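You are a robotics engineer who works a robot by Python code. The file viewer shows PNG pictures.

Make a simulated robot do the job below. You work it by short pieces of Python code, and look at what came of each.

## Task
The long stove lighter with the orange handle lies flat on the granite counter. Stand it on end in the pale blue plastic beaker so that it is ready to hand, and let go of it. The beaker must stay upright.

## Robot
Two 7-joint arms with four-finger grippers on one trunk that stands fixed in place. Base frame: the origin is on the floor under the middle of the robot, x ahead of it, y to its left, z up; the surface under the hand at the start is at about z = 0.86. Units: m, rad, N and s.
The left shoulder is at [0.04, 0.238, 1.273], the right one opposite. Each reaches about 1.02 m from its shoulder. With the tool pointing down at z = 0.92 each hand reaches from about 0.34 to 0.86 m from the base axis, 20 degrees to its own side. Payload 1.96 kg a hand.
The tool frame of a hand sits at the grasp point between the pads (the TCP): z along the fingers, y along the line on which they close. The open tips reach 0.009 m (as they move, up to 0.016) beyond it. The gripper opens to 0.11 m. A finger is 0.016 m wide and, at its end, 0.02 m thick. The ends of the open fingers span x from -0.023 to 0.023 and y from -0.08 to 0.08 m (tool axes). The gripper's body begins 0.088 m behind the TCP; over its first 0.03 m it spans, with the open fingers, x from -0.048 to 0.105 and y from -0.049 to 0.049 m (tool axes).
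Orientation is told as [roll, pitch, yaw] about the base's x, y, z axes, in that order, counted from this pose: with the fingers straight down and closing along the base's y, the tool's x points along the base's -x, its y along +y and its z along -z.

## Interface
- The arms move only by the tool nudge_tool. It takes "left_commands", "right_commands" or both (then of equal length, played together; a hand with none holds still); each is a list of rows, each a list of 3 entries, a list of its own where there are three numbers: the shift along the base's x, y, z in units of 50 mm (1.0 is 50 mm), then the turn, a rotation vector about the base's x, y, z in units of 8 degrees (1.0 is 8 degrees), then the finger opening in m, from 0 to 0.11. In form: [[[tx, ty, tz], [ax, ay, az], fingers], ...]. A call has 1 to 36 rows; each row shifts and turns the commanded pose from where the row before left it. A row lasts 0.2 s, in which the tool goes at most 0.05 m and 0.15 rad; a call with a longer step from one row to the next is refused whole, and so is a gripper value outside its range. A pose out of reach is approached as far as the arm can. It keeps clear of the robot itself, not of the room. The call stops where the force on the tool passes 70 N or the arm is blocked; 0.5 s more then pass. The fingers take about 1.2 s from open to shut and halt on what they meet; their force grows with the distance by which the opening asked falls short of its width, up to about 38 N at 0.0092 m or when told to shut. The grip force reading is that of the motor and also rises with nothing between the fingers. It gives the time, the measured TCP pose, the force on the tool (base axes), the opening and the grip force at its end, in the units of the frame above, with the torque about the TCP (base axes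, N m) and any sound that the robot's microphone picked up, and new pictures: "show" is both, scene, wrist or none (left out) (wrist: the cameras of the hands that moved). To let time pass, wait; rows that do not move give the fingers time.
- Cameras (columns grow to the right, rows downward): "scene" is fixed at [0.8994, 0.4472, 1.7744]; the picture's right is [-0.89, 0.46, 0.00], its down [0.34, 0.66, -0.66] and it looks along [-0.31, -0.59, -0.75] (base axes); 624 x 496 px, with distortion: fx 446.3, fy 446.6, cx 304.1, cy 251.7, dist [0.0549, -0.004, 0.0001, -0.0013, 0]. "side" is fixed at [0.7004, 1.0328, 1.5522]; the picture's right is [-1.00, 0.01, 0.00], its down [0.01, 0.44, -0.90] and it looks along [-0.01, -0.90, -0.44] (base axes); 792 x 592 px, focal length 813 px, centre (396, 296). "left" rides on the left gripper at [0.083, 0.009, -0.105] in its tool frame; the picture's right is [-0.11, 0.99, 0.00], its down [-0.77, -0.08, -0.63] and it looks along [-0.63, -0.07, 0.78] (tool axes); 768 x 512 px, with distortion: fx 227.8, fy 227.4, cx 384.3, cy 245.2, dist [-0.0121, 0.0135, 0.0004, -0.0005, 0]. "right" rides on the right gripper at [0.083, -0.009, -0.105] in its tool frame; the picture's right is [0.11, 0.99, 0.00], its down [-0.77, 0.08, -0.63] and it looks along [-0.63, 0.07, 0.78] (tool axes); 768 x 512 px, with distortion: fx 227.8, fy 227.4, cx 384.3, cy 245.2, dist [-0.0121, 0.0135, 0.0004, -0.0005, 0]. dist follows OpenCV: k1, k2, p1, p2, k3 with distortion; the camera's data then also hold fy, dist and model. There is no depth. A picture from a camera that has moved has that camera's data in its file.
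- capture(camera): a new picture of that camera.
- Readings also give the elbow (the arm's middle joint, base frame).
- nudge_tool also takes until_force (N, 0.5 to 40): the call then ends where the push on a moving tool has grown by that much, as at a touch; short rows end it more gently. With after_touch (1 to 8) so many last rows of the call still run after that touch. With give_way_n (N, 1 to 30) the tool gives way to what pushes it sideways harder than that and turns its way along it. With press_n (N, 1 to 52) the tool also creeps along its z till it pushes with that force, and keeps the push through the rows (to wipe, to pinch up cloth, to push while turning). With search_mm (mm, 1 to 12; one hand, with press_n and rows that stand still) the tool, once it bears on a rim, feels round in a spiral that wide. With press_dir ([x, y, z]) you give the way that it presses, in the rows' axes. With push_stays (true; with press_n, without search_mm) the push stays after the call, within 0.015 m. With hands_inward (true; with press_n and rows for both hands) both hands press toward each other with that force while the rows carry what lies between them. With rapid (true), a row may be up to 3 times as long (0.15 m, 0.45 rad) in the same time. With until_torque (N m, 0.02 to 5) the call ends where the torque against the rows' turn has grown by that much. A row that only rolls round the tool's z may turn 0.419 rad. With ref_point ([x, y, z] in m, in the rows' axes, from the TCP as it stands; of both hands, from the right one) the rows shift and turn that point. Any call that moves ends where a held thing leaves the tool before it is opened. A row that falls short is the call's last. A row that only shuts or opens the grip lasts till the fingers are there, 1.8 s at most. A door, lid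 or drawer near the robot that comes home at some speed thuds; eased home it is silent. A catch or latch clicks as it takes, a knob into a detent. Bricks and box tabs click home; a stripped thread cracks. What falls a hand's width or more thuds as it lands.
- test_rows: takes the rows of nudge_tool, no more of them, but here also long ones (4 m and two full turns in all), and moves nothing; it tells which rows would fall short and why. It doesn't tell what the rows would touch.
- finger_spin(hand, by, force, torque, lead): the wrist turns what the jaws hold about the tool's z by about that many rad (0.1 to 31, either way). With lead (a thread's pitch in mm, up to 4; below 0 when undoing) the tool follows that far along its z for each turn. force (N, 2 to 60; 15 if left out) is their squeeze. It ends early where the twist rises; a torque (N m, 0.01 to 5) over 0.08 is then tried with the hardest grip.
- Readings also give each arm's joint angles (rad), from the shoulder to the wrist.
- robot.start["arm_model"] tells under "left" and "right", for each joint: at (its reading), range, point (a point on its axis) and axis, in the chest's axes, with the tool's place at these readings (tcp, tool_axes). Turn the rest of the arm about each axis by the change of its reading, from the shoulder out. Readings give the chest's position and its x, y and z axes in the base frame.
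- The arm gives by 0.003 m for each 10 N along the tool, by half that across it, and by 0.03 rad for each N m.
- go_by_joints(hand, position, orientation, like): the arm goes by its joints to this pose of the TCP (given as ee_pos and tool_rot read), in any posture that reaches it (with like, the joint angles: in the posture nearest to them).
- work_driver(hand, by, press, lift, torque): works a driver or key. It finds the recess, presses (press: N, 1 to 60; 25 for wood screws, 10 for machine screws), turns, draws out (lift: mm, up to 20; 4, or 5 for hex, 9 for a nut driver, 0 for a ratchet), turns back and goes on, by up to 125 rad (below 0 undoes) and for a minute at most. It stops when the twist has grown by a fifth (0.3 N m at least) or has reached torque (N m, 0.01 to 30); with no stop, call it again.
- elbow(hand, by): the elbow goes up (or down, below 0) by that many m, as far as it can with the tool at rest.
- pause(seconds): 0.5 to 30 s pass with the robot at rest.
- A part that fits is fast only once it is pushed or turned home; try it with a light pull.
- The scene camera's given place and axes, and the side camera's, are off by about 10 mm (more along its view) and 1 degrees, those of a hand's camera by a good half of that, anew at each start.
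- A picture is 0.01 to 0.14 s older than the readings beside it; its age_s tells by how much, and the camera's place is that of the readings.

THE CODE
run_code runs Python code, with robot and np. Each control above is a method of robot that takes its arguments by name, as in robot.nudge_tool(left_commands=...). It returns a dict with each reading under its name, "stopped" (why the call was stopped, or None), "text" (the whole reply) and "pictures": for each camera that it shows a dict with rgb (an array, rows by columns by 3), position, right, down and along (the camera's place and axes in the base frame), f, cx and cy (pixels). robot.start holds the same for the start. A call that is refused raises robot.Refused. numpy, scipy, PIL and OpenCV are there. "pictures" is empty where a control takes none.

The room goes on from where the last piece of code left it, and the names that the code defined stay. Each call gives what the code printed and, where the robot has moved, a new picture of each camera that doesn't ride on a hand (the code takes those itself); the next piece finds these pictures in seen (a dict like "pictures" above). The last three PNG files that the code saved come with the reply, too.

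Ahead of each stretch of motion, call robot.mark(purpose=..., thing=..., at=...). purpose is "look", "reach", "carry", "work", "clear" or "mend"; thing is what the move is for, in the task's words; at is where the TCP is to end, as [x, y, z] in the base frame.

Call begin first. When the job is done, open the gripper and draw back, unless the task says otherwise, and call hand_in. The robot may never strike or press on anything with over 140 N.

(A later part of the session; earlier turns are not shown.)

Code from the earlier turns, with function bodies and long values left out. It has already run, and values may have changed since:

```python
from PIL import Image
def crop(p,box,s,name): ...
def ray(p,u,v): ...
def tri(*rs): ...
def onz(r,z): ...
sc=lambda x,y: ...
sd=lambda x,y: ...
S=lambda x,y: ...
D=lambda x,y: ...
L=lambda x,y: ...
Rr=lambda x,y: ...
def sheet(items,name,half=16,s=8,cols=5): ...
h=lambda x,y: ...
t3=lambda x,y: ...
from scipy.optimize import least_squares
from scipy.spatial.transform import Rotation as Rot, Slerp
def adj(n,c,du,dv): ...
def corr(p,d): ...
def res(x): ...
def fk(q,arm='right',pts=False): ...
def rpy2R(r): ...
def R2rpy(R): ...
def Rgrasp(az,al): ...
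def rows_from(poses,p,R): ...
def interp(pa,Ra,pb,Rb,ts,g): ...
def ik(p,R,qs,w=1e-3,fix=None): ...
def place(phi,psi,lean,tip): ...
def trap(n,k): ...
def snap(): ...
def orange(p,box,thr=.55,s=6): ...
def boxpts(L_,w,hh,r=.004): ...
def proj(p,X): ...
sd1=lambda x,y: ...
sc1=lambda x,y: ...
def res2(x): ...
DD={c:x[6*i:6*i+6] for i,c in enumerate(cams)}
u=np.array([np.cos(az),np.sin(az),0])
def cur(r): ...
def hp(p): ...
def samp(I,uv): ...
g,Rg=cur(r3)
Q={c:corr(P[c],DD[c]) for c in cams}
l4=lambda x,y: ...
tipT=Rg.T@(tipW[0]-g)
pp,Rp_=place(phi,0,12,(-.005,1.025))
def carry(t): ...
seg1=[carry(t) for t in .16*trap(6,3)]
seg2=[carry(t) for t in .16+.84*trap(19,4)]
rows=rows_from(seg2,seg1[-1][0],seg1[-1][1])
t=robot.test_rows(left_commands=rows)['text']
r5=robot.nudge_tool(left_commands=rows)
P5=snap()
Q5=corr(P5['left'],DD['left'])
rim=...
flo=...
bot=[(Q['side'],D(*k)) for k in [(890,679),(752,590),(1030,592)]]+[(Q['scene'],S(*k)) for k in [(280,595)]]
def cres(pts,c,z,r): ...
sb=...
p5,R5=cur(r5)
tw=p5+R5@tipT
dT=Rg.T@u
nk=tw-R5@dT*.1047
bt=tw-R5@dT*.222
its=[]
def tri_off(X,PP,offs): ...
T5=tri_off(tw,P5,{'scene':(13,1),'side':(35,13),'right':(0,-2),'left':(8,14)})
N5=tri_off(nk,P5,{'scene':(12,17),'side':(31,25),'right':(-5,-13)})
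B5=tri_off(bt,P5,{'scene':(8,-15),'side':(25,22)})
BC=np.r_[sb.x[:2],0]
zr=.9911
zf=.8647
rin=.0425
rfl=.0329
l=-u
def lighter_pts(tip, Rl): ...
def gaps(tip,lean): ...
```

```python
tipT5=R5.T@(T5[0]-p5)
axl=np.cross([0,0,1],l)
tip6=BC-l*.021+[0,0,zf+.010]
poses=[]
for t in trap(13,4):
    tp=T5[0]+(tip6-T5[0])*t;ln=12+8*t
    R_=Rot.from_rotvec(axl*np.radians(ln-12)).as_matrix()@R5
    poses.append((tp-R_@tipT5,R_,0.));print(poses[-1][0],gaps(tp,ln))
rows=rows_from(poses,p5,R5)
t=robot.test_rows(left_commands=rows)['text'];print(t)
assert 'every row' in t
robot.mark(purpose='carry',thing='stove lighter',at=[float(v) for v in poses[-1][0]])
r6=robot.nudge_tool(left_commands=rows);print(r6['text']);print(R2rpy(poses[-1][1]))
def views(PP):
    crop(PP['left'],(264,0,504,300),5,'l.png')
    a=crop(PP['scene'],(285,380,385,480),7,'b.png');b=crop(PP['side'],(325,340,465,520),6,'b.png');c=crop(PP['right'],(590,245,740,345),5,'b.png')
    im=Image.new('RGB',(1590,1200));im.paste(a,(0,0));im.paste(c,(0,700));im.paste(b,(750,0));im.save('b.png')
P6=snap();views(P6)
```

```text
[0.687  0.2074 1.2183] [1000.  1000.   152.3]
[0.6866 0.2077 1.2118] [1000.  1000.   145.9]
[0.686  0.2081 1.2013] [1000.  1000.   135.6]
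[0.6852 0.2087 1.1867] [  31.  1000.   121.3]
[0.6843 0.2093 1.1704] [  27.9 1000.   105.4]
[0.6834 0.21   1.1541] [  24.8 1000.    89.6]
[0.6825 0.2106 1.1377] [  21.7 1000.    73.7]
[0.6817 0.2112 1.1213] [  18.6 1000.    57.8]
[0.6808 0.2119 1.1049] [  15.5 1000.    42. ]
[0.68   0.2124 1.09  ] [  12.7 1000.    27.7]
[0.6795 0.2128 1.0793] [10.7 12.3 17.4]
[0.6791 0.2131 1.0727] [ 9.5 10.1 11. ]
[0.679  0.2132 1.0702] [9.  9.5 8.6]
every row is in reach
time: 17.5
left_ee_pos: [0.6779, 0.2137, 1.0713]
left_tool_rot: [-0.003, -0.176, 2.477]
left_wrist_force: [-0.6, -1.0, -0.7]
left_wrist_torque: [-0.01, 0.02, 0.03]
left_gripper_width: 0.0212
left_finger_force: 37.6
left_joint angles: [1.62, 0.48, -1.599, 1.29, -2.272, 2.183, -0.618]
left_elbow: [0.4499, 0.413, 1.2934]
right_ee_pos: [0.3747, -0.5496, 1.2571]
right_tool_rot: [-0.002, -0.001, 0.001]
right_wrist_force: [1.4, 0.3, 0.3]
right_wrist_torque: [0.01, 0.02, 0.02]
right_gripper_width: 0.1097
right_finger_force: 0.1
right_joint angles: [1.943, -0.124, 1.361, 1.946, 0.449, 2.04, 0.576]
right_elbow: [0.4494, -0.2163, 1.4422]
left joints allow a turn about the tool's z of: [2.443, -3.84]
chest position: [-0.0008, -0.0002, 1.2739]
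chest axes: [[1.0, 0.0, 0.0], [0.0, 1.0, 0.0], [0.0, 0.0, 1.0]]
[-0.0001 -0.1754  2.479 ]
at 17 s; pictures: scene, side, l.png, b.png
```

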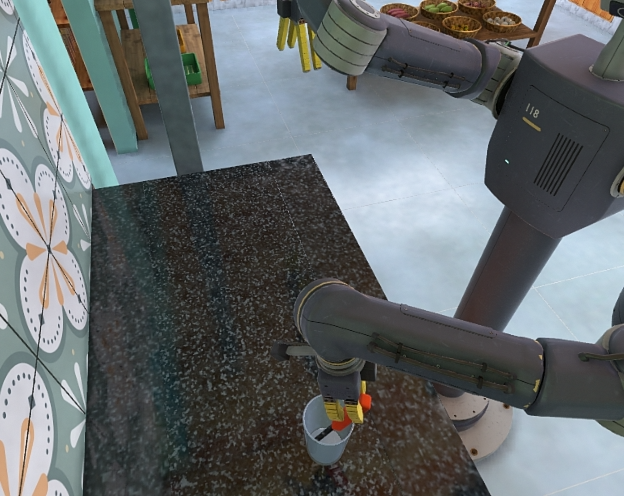

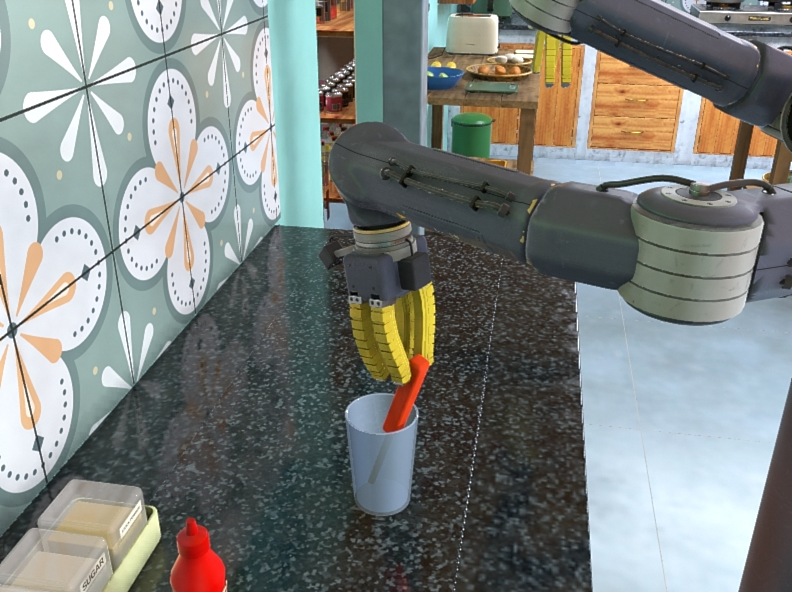

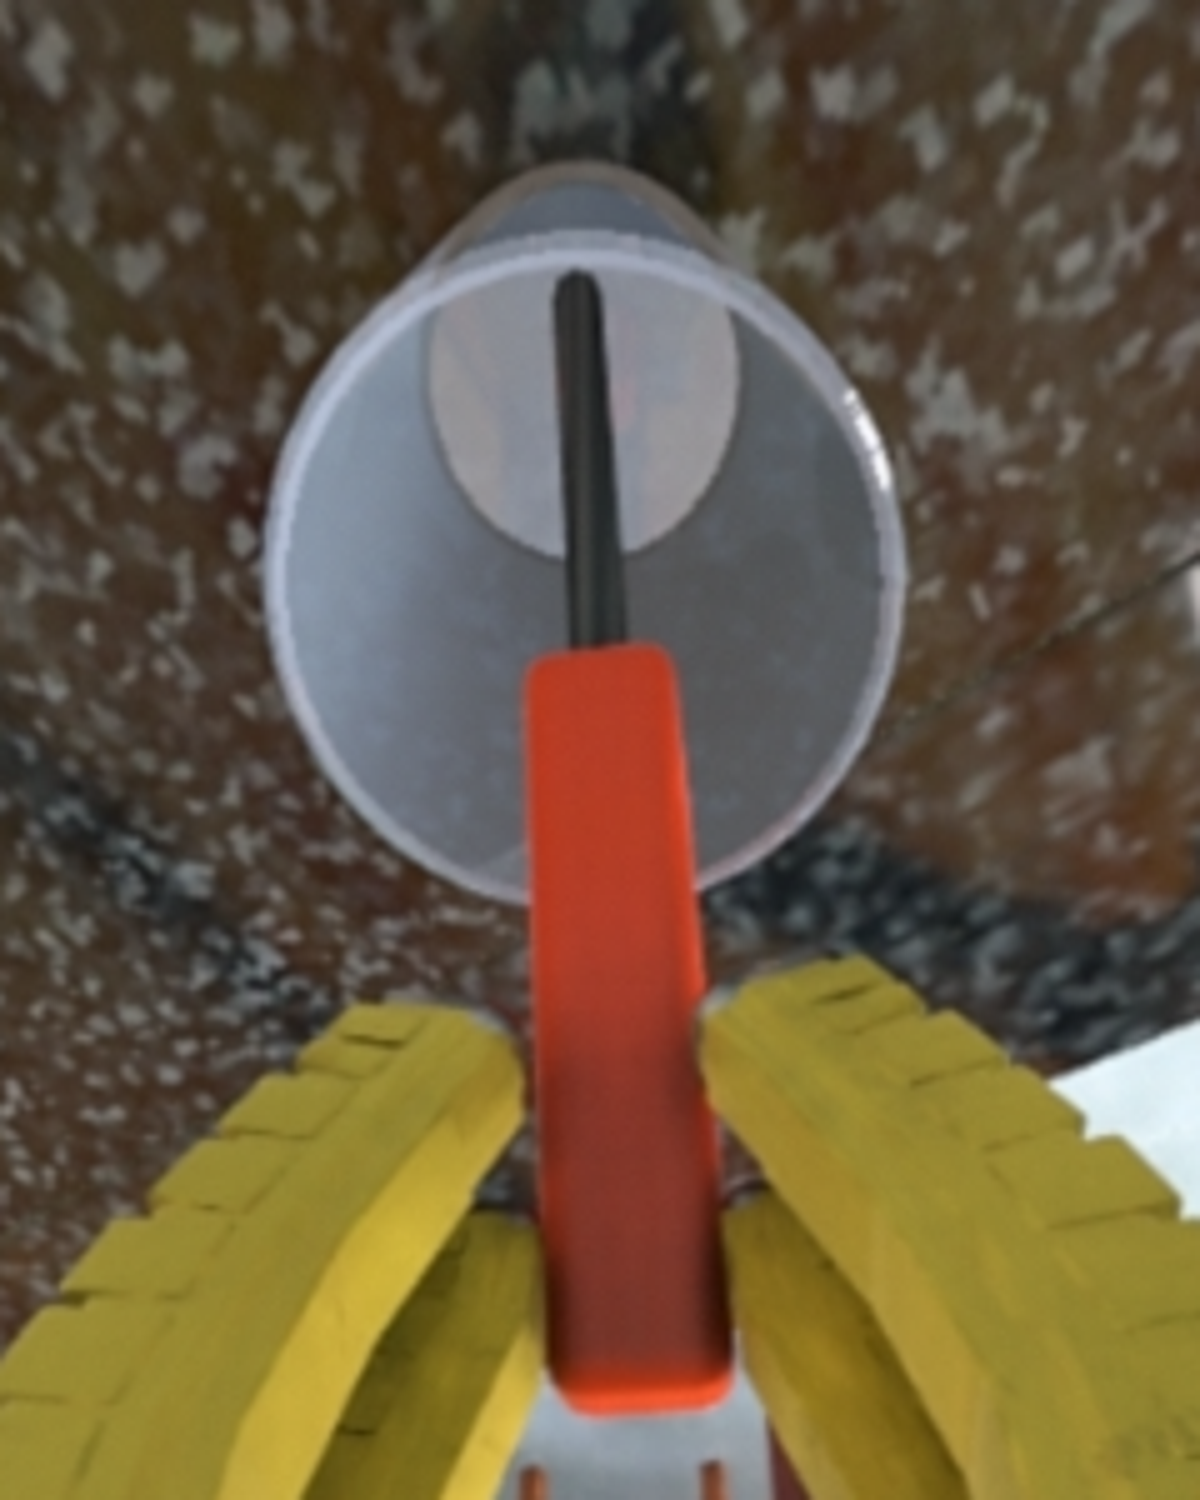

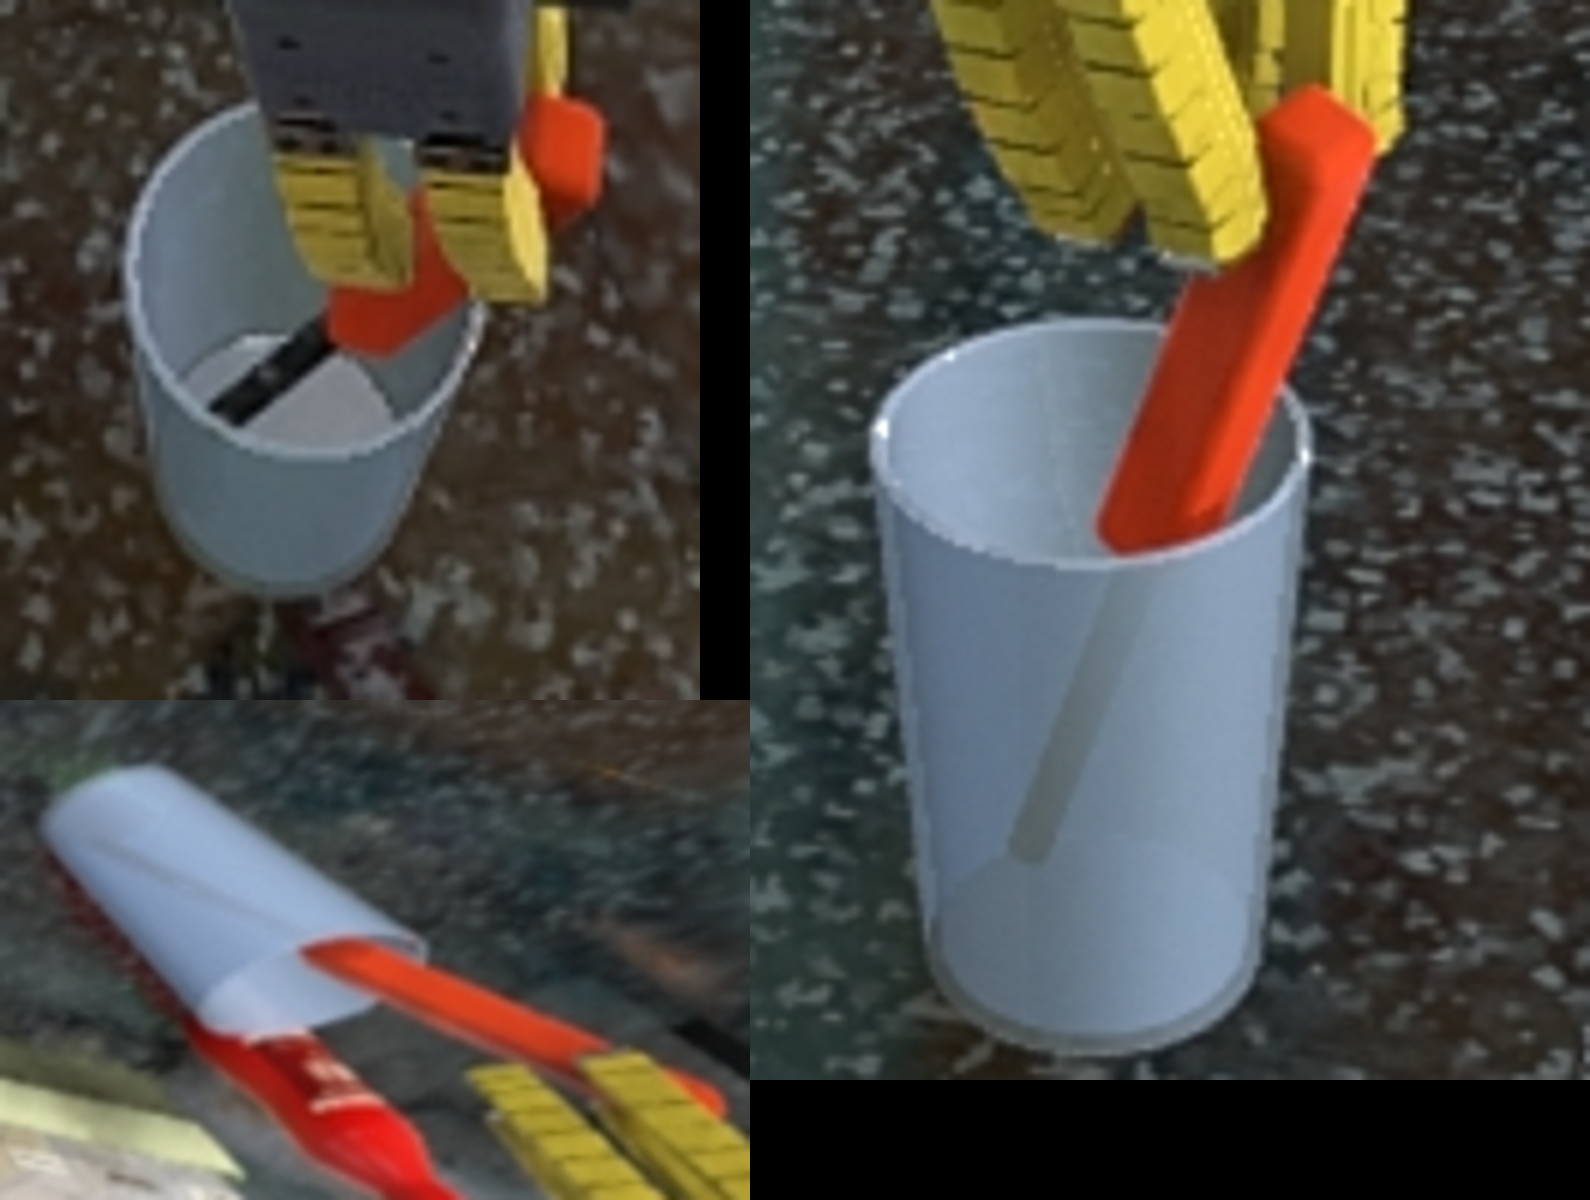

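```python
l5=lambda x,y:(264+x/5-.5,y/5-.5)
d6=lambda x,y:(325+(x-750)/6-.5,340+y/6-.5)
r5_=lambda x,y:(590+x/5-.5,245+(y-700)/5-.5)
rimL=[l5(*k) for k in [(276,570),(894,570),(580,242),(500,888),(720,872),(350,750),(838,750),(400,305),(770,302)]]
floL=[l5(*k) for k in [(430,370),(740,370),(550,556),(640,547),(470,500),(705,487),(580,181)]]
def fitL(PP,rimL,floL):
    def mk(y):
        q=corr(PP['left'],DD['left']);q['position']=q['position']+y[:3]
        Rr_=Rot.from_rotvec([y[3],y[4],0]).as_matrix()
        for k in['right','down','along']: q[k]=Rr_@q[k]
        return q
    def f(y):
        q=mk(y);return np.r_[cres([(q,k) for k in rimL],BC[:2],zr,.0438),cres([(q,k) for k in floL],BC[:2],zf,rfl),y[:3]*.1,y[3:]*.05]
    s=least_squares(f,np.zeros(5));print(s.x,np.round(s.fun*1000,1));return mk(s.x)
Q6=fitL(P6,rimL,floL)
T6=tri(ray(Q6,*l5(577,292)),ray(Q['side'],*d6(1028,852)),ray(Q['right'],*r5_(85,840)));print(T6,tip6)
B6=tri(ray(Q['scene'],*S(563,135)),ray(Q['side'],*d6(1318,128)),ray(Q['right'],*r5_(708,1098)));print(B6)
dv=B6[0]-T6[0];print(np.linalg.norm(dv),np.degrees(np.arctan2(dv@l,dv[2])),dv@axl,(T6[0]-BC)@l,(T6[0]-BC)@axl)
# handle silhouette in the hand camera as a check of the lean
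for ln in [19,19.5,20,20.5,21]:
    ax=l*np.sin(np.radians(ln))+[0,0,np.cos(np.radians(ln))];Rl=np.c_[ax,axl,np.cross(ax,axl)]
    pts=(boxpts(.1175,.0222,.021)+[.1047,0,0])@Rl.T+T6[0]
    uv=proj(Q6,pts);us=proj(Q['side'],pts);uc=proj(Q['scene'],pts)
    print(ln,gaps(T6[0],ln),(uv[:,1].min()+.5)*5,(uv[:,1].max()+.5)*5,(us[:,0].min()+.5-325)*6+750,(us[:,0].max()+.5-325)*6+750,(us[:,1].min()+.5-340)*6,(uc[:,0].min()+.5-285)*7,(uc[:,0].max()+.5-285)*7)
print('seen 644 1414 1097 1377 86 327 606')
```

```text
[ 0.001   0.0024  0.0038 -0.01   -0.0015] [ 0.6 -0.4 -0.3  0.9  0.9 -2.6 -1.3  0.2  0.1  0.4  0.9  0.5  0.1  0.7
 -0.   0.9  0.1  0.2  0.4 -0.5 -0.1]
(array([0.7168, 0.1814, 0.8748]), [0.0017, 0.0014, 0.0024]) [0.7183 0.1824 0.8747]
(array([0.6554, 0.2243, 1.0796]), [0.0013, 0.0024, 0.0035])
0.21803374947855436 20.05125323278431 0.0038857791091452057 -0.020386778012840955 0.0016829687346730854
19 [ 9.5 10.6  8.8] 628.7769647314545 1391.3102580127406 1087.5630625666727 1369.5530990364064 74.43718184696866 320.32128360847224 597.8507497460392
19.5 [9.6 9.4 8.8] 634.254586549746 1394.1886849256969 1091.1367107642113 1377.1402420358108 79.88572775295097 323.88917648165955 605.3429083527988
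20 [9.6 8.4 8.8] 639.6463715988092 1396.8739669669321 1094.7055259183662 1384.709095672984 85.40809952404948 327.44669736217065 612.7926278636675
20.5 [9.6 7.1 8.7] 644.9528097206218 1399.372456585722 1098.2691808782354 1392.2587975083434 91.00387836630534 330.99349793008497 620.1990299156636
21 [9.6 6.1 8.7] 650.174400274276 1401.6902670848517 1101.8273483061187 1399.7884846961692 96.67263330608569 334.52923131090853 627.5612454128425
seen 644 1414 1097 1377 86 327 606
at 17 s; pictures: none, as the robot has not moved
```

```python
p6,R6=cur(r6);tipT6=R6.T@(T6[0]-p6)
tip7=T6[0]-l*.0085+[0,0,-.009]-axl*.0005
poses=[]
for t in trap(6,2):
    tp=T6[0]+(tip7-T6[0])*t
    R_=Rot.from_rotvec(axl*np.radians(5.0*t)).as_matrix()@R6
    poses.append((tp-R_@tipT6,R_,0.));print(poses[-1][0],gaps(tp,20+5*t))
robot.mark(purpose='carry',thing='stove lighter',at=[float(v) for v in poses[-1][0]])
r7=robot.nudge_tool(left_commands=rows_from(poses,p6,R6),until_force=3);print(r7['text']);print(R2rpy(poses[-1][1]))
P7=snap();views(P7)
```

```text
[0.6774 0.2141 1.0703] [8.9 8.  8.1]
[0.6762 0.2152 1.0677] [7.2 6.7 6.3]
[0.6747 0.2165 1.0644] [5.1 4.9 4.1]
[0.6732 0.2178 1.061 ] [2.9 2.9 1.9]
[0.672  0.2189 1.0582] [1.2 1.3 0.1]
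[0.6716 0.2193 1.0572] [ 0.6  0.7 -0.6]
time: 19.0
left_ee_pos: [0.6701, 0.2189, 1.0573]
left_tool_rot: [-0.005, -0.09, 2.481]
left_wrist_force: [0.9, -0.1, -0.4]
left_wrist_torque: [-0.05, -0.02, 0.02]
left_gripper_width: 0.0212
left_finger_force: 37.9
left_joint angles: [1.564, 0.548, -1.529, 1.396, -2.286, 2.098, -0.529]
left_elbow: [0.4345, 0.4414, 1.2728]
right_ee_pos: [0.3746, -0.5496, 1.2572]
right_tool_rot: [-0.002, -0.001, 0.001]
right_wrist_force: [0.6, 0.1, 0.1]
right_wrist_torque: [0.02, -0.02, 0.02]
right_gripper_width: 0.1097
right_finger_force: 0.1
right_joint angles: [1.943, -0.124, 1.361, 1.946, 0.449, 2.04, 0.576]
right_elbow: [0.4494, -0.2163, 1.4422]
left joints allow a turn about the tool's z of: [2.618, -3.84]
chest position: [-0.0009, -0.0001, 1.2739]
chest axes: [[1.0, 0.0, 0.0001], [0.0, 1.0, -0.0001], [-0.0001, 0.0001, 1.0]]
[-0.0033 -0.0887  2.477 ]
at 19 s; pictures: scene, side, l.png, b.png
```

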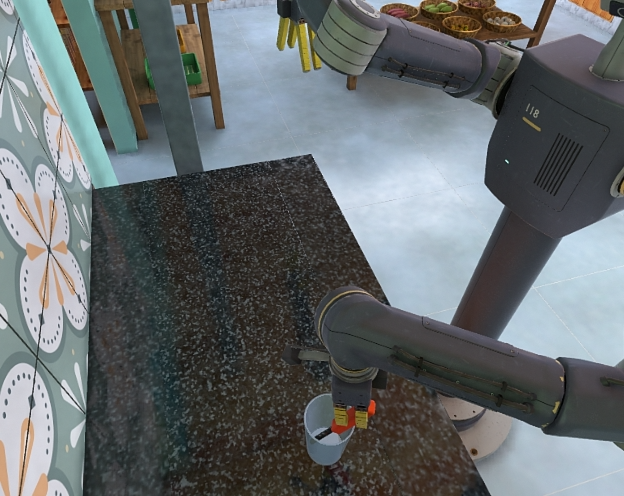

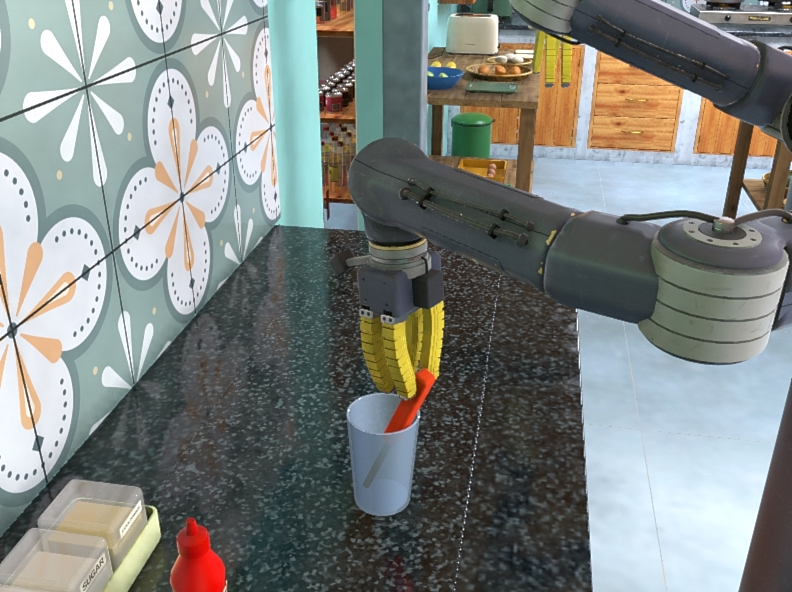

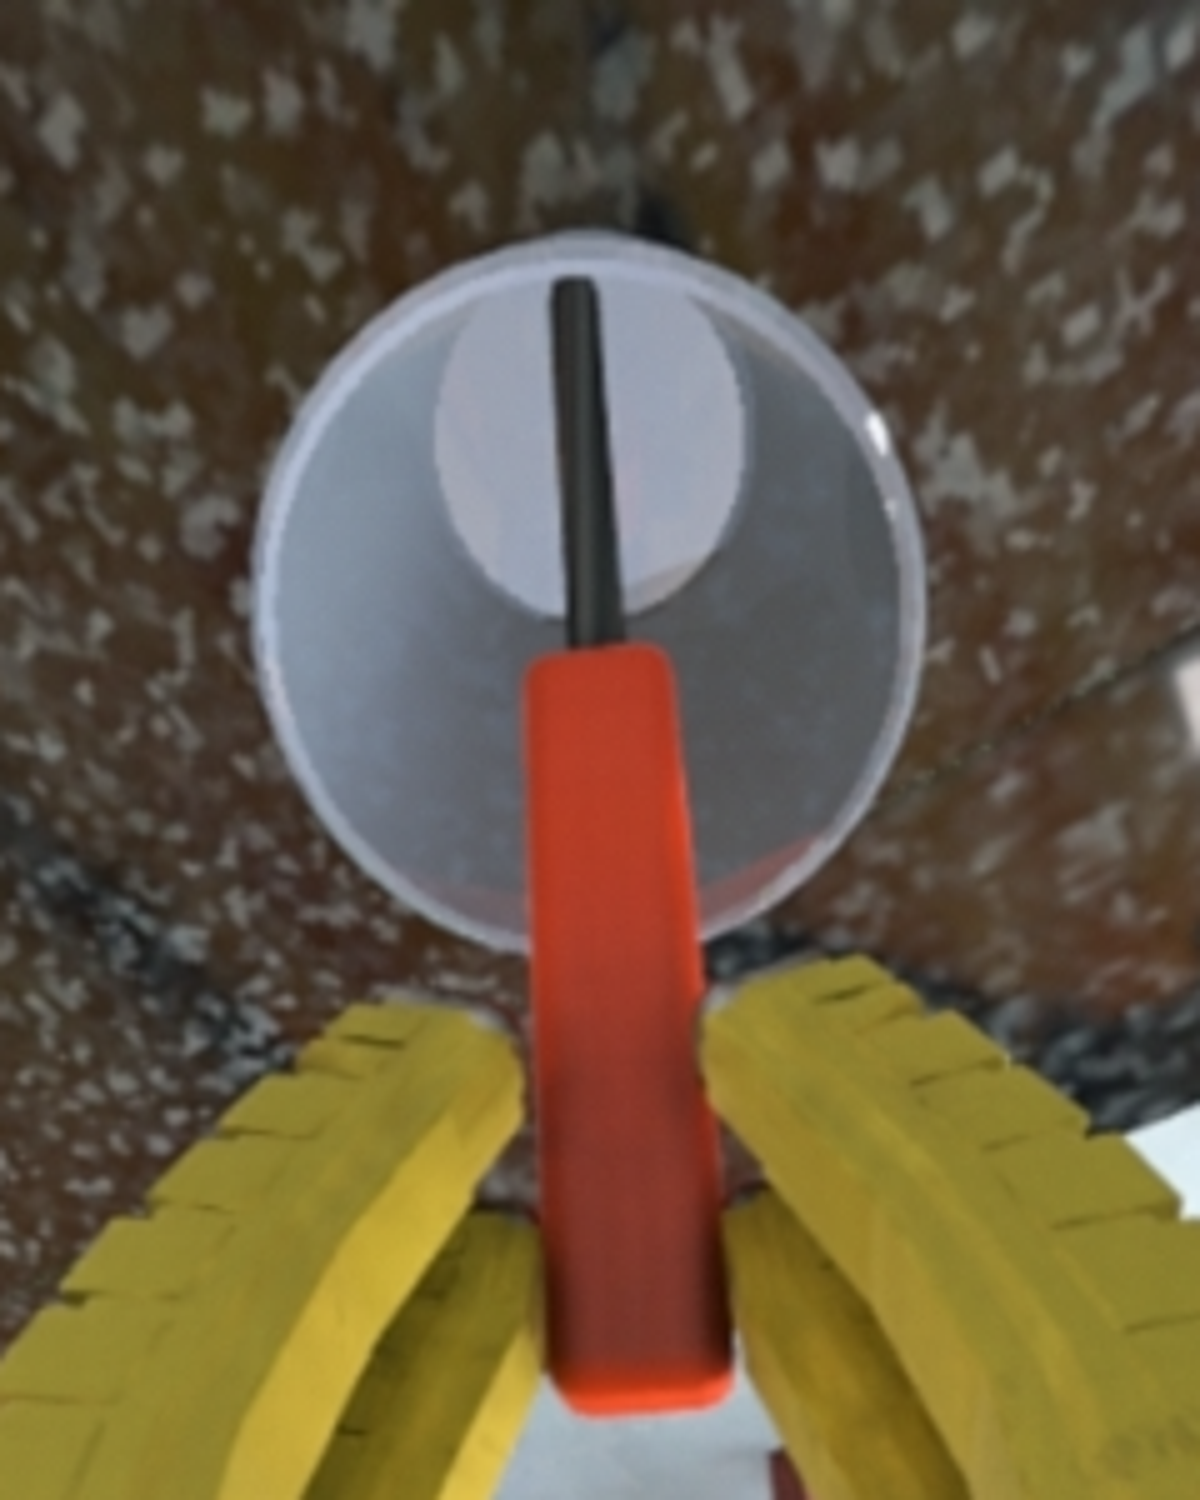

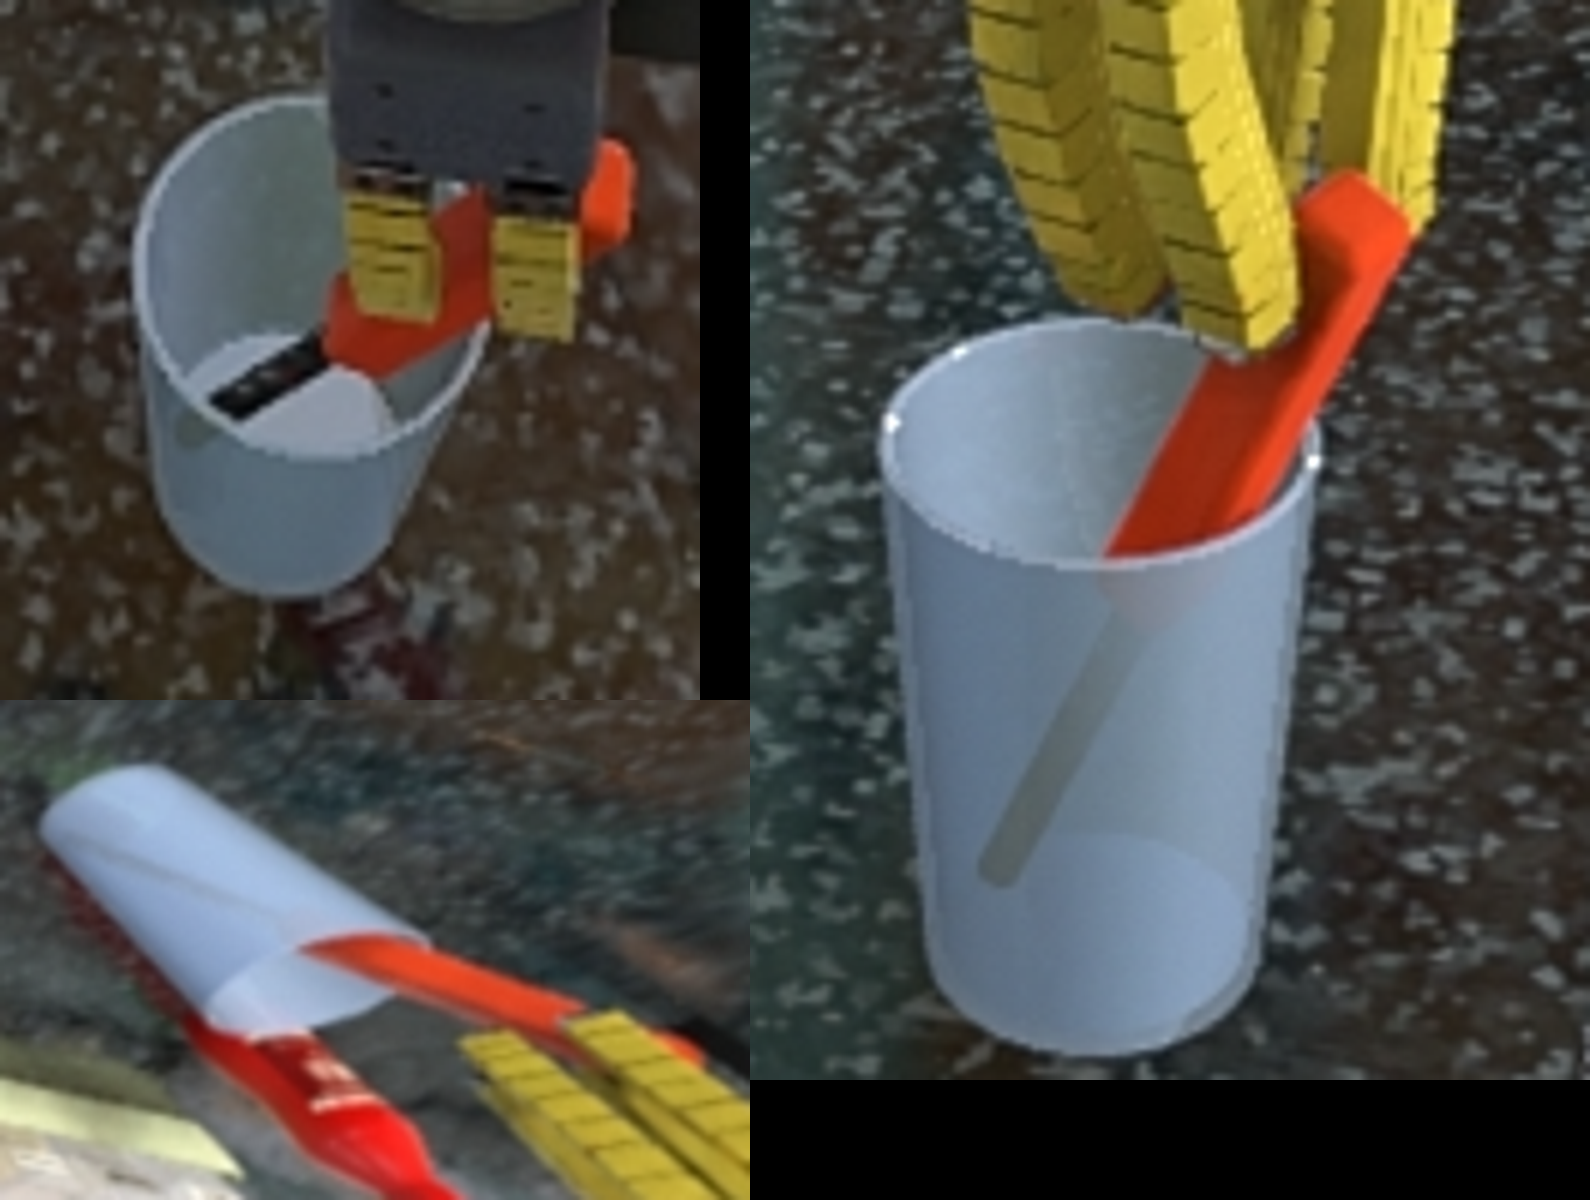

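```python
p7,R7=cur(r7)
print(tri(ray(Q['side'],*d6(998,875)),ray(Q['scene'],*S(186,438)),ray(Q['right'],*r5_(68,843))))
pend=p7+np.array([-.03,0,.16])
robot.mark(purpose='clear',thing='stove lighter',at=[float(v) for v in pend])
Z=[0,0,0]
r8=robot.nudge_tool(left_commands=[[Z,Z,.025],[Z,Z,.06]]);print(r8['text'])
P8=snap();views(P8)
```

```text
(array([0.7241, 0.1798, 0.8689]), [0.0023, 0.0005, 0.0027])
time: 20.4
left_ee_pos: [0.67, 0.219, 1.0571]
left_tool_rot: [-0.005, -0.09, 2.481]
left_wrist_force: [-0.1, -0.5, -1.0]
left_mean force: [0.2, 0.03, 0.13]
left_wrist_torque: [0.01, 0.02, -0.01]
left_gripper_width: 0.0605
left_finger_force: 2.5
left_joint angles: [1.562, 0.548, -1.527, 1.396, -2.286, 2.098, -0.529]
left_elbow: [0.4337, 0.4392, 1.2717]
right_ee_pos: [0.3747, -0.5496, 1.2571]
right_tool_rot: [-0.002, -0.001, 0.001]
right_wrist_force: [0.5, -0.1, 0.1]
right_mean force: [-0.01, -0.06, -0.11]
right_wrist_torque: [-0.01, 0.0, 0.0]
right_gripper_width: 0.1097
right_finger_force: 0.0
right_joint angles: [1.943, -0.124, 1.361, 1.946, 0.449, 2.04, 0.576]
right_elbow: [0.4494, -0.2163, 1.4422]
left joints allow a turn about the tool's z of: [2.618, -3.84]
chest position: [-0.0008, -0.0002, 1.2739]
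chest axes: [[1.0, 0.0, 0.0], [0.0, 1.0, 0.0], [0.0, 0.0, 1.0]]
at 20 s; pictures: scene, side, l.png, b.png
```

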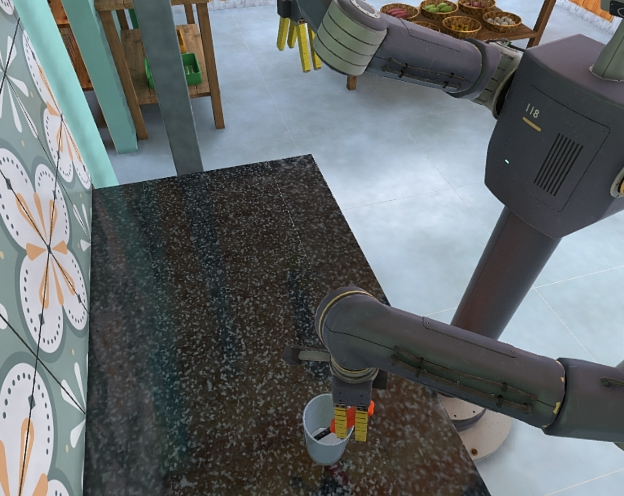

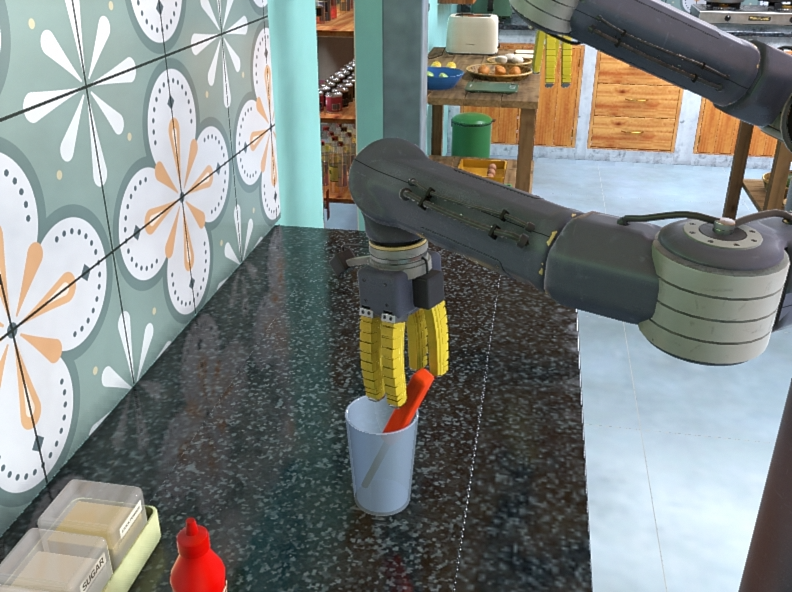

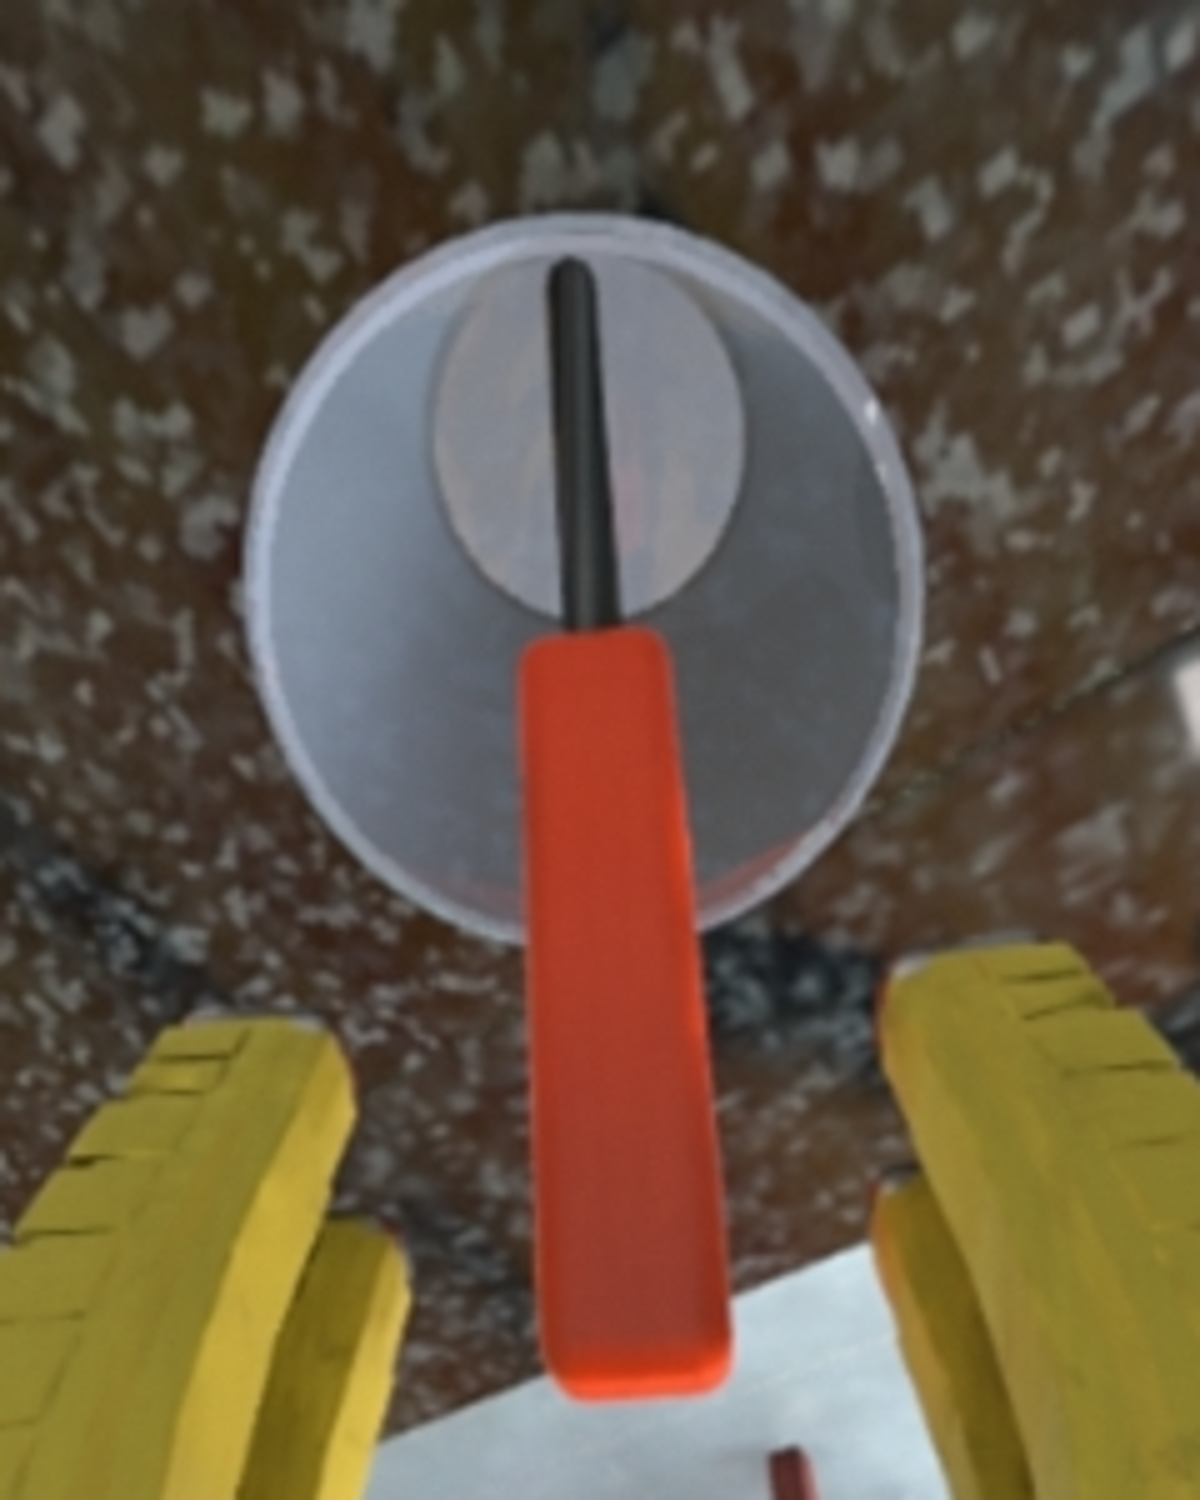

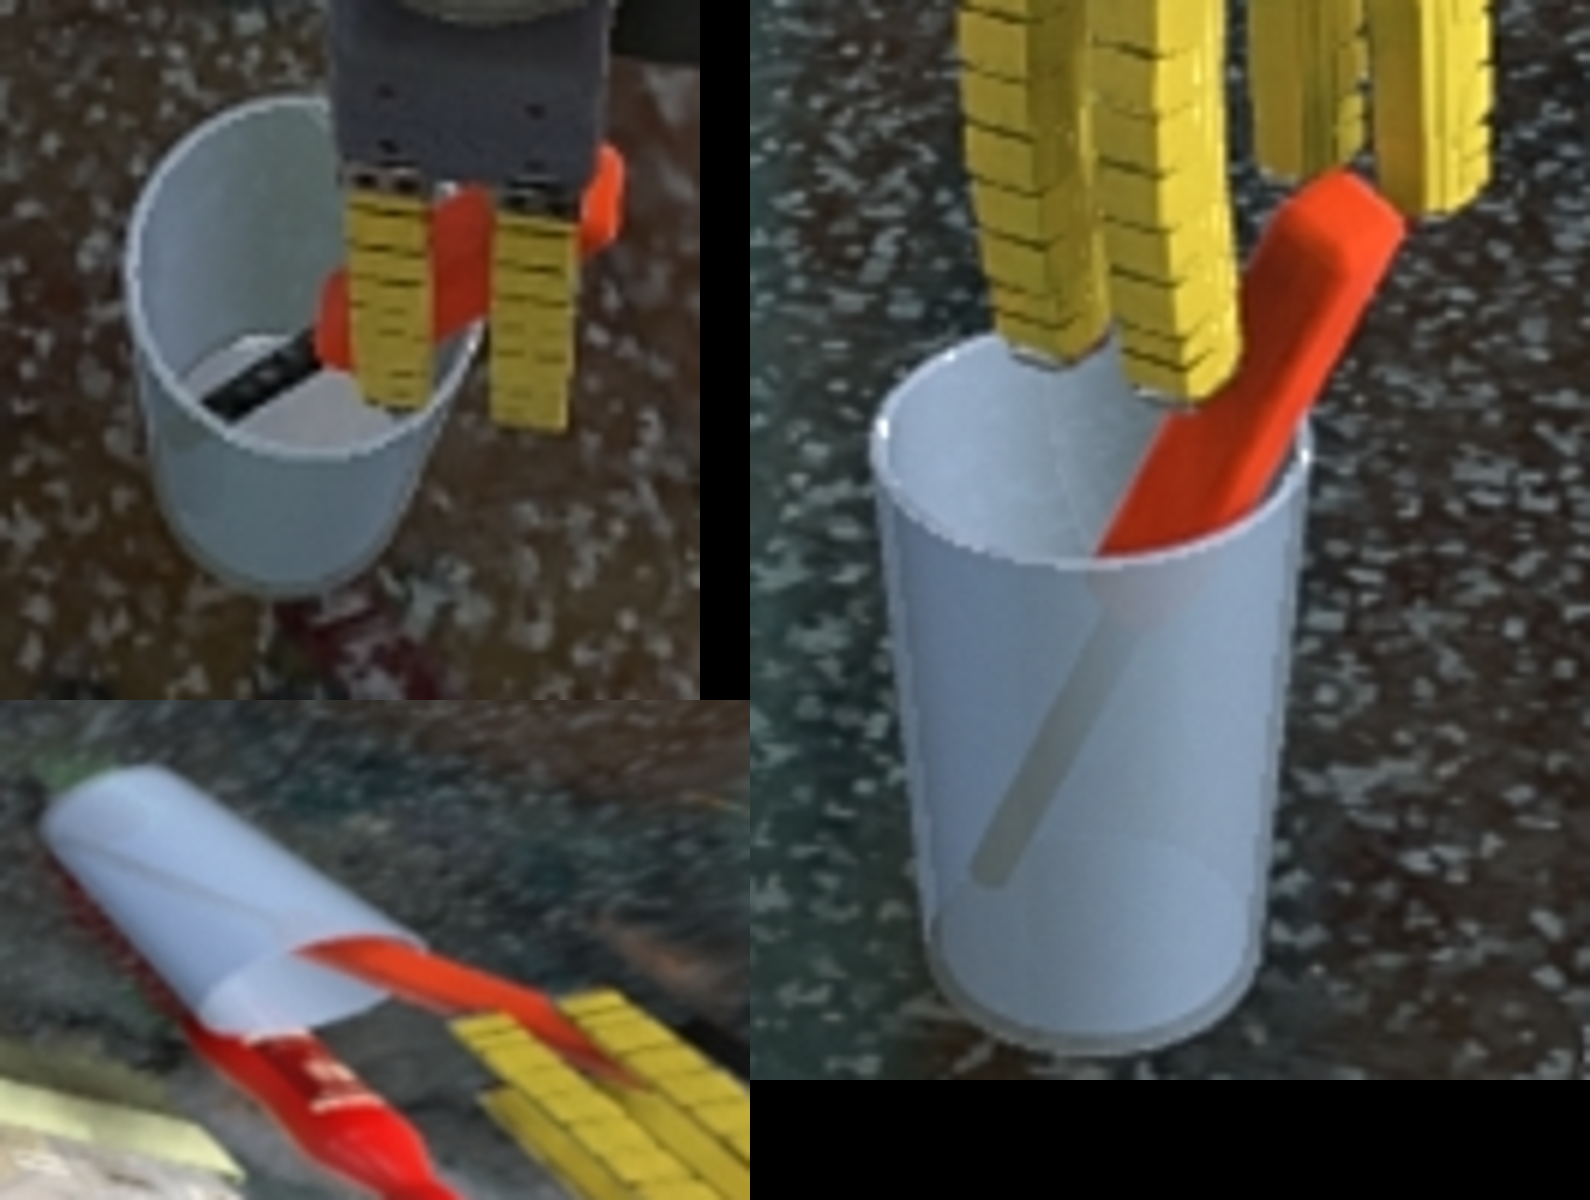

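```python
p8,R8=cur(r8)
pend=p8+np.array([-.08,0,.15]);c1=p8+[0,0,.12]
poses=[((1-t)**2*p8+2*t*(1-t)*c1+t*t*pend,R8,.06+.05*t) for t in trap(9,3)]
poses=[(a,b,min(c,.11)) for a,b,c in poses]
rows=rows_from(poses,p8,R8)
t=robot.test_rows(left_commands=rows)['text'];print(t)
assert 'every row' in t
robot.mark(purpose='clear',thing='stove lighter',at=[float(v) for v in pend])
r9=robot.nudge_tool(left_commands=rows);print(r9['text'])
P9=snap();views(P9)
```

```text
every row is in reach
time: 22.5
left_ee_pos: [0.5907, 0.2198, 1.2083]
left_tool_rot: [-0.012, -0.091, 2.481]
left_wrist_force: [-0.7, 0.2, 0.1]
left_wrist_torque: [0.01, 0.02, 0.01]
left_gripper_width: 0.1084
left_finger_force: 0.5
left_joint angles: [1.798, 0.639, -1.492, 1.641, -2.229, 2.361, -0.51]
left_elbow: [0.4037, 0.4777, 1.3594]
right_ee_pos: [0.3746, -0.5497, 1.2571]
right_tool_rot: [-0.002, -0.001, 0.001]
right_wrist_force: [-0.2, 0.6, -0.1]
right_wrist_torque: [-0.03, 0.0, 0.0]
right_gripper_width: 0.1097
right_finger_force: 0.1
right_joint angles: [1.943, -0.124, 1.361, 1.946, 0.449, 2.04, 0.576]
right_elbow: [0.4494, -0.2163, 1.4422]
left joints allow a turn about the tool's z of: [2.618, -3.84]
chest position: [-0.0008, -0.0003, 1.2739]
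chest axes: [[1.0, 0.0, 0.0], [0.0, 1.0, 0.0], [0.0, 0.0, 1.0]]
at 23 s; pictures: scene, side, l.png, b.png
```

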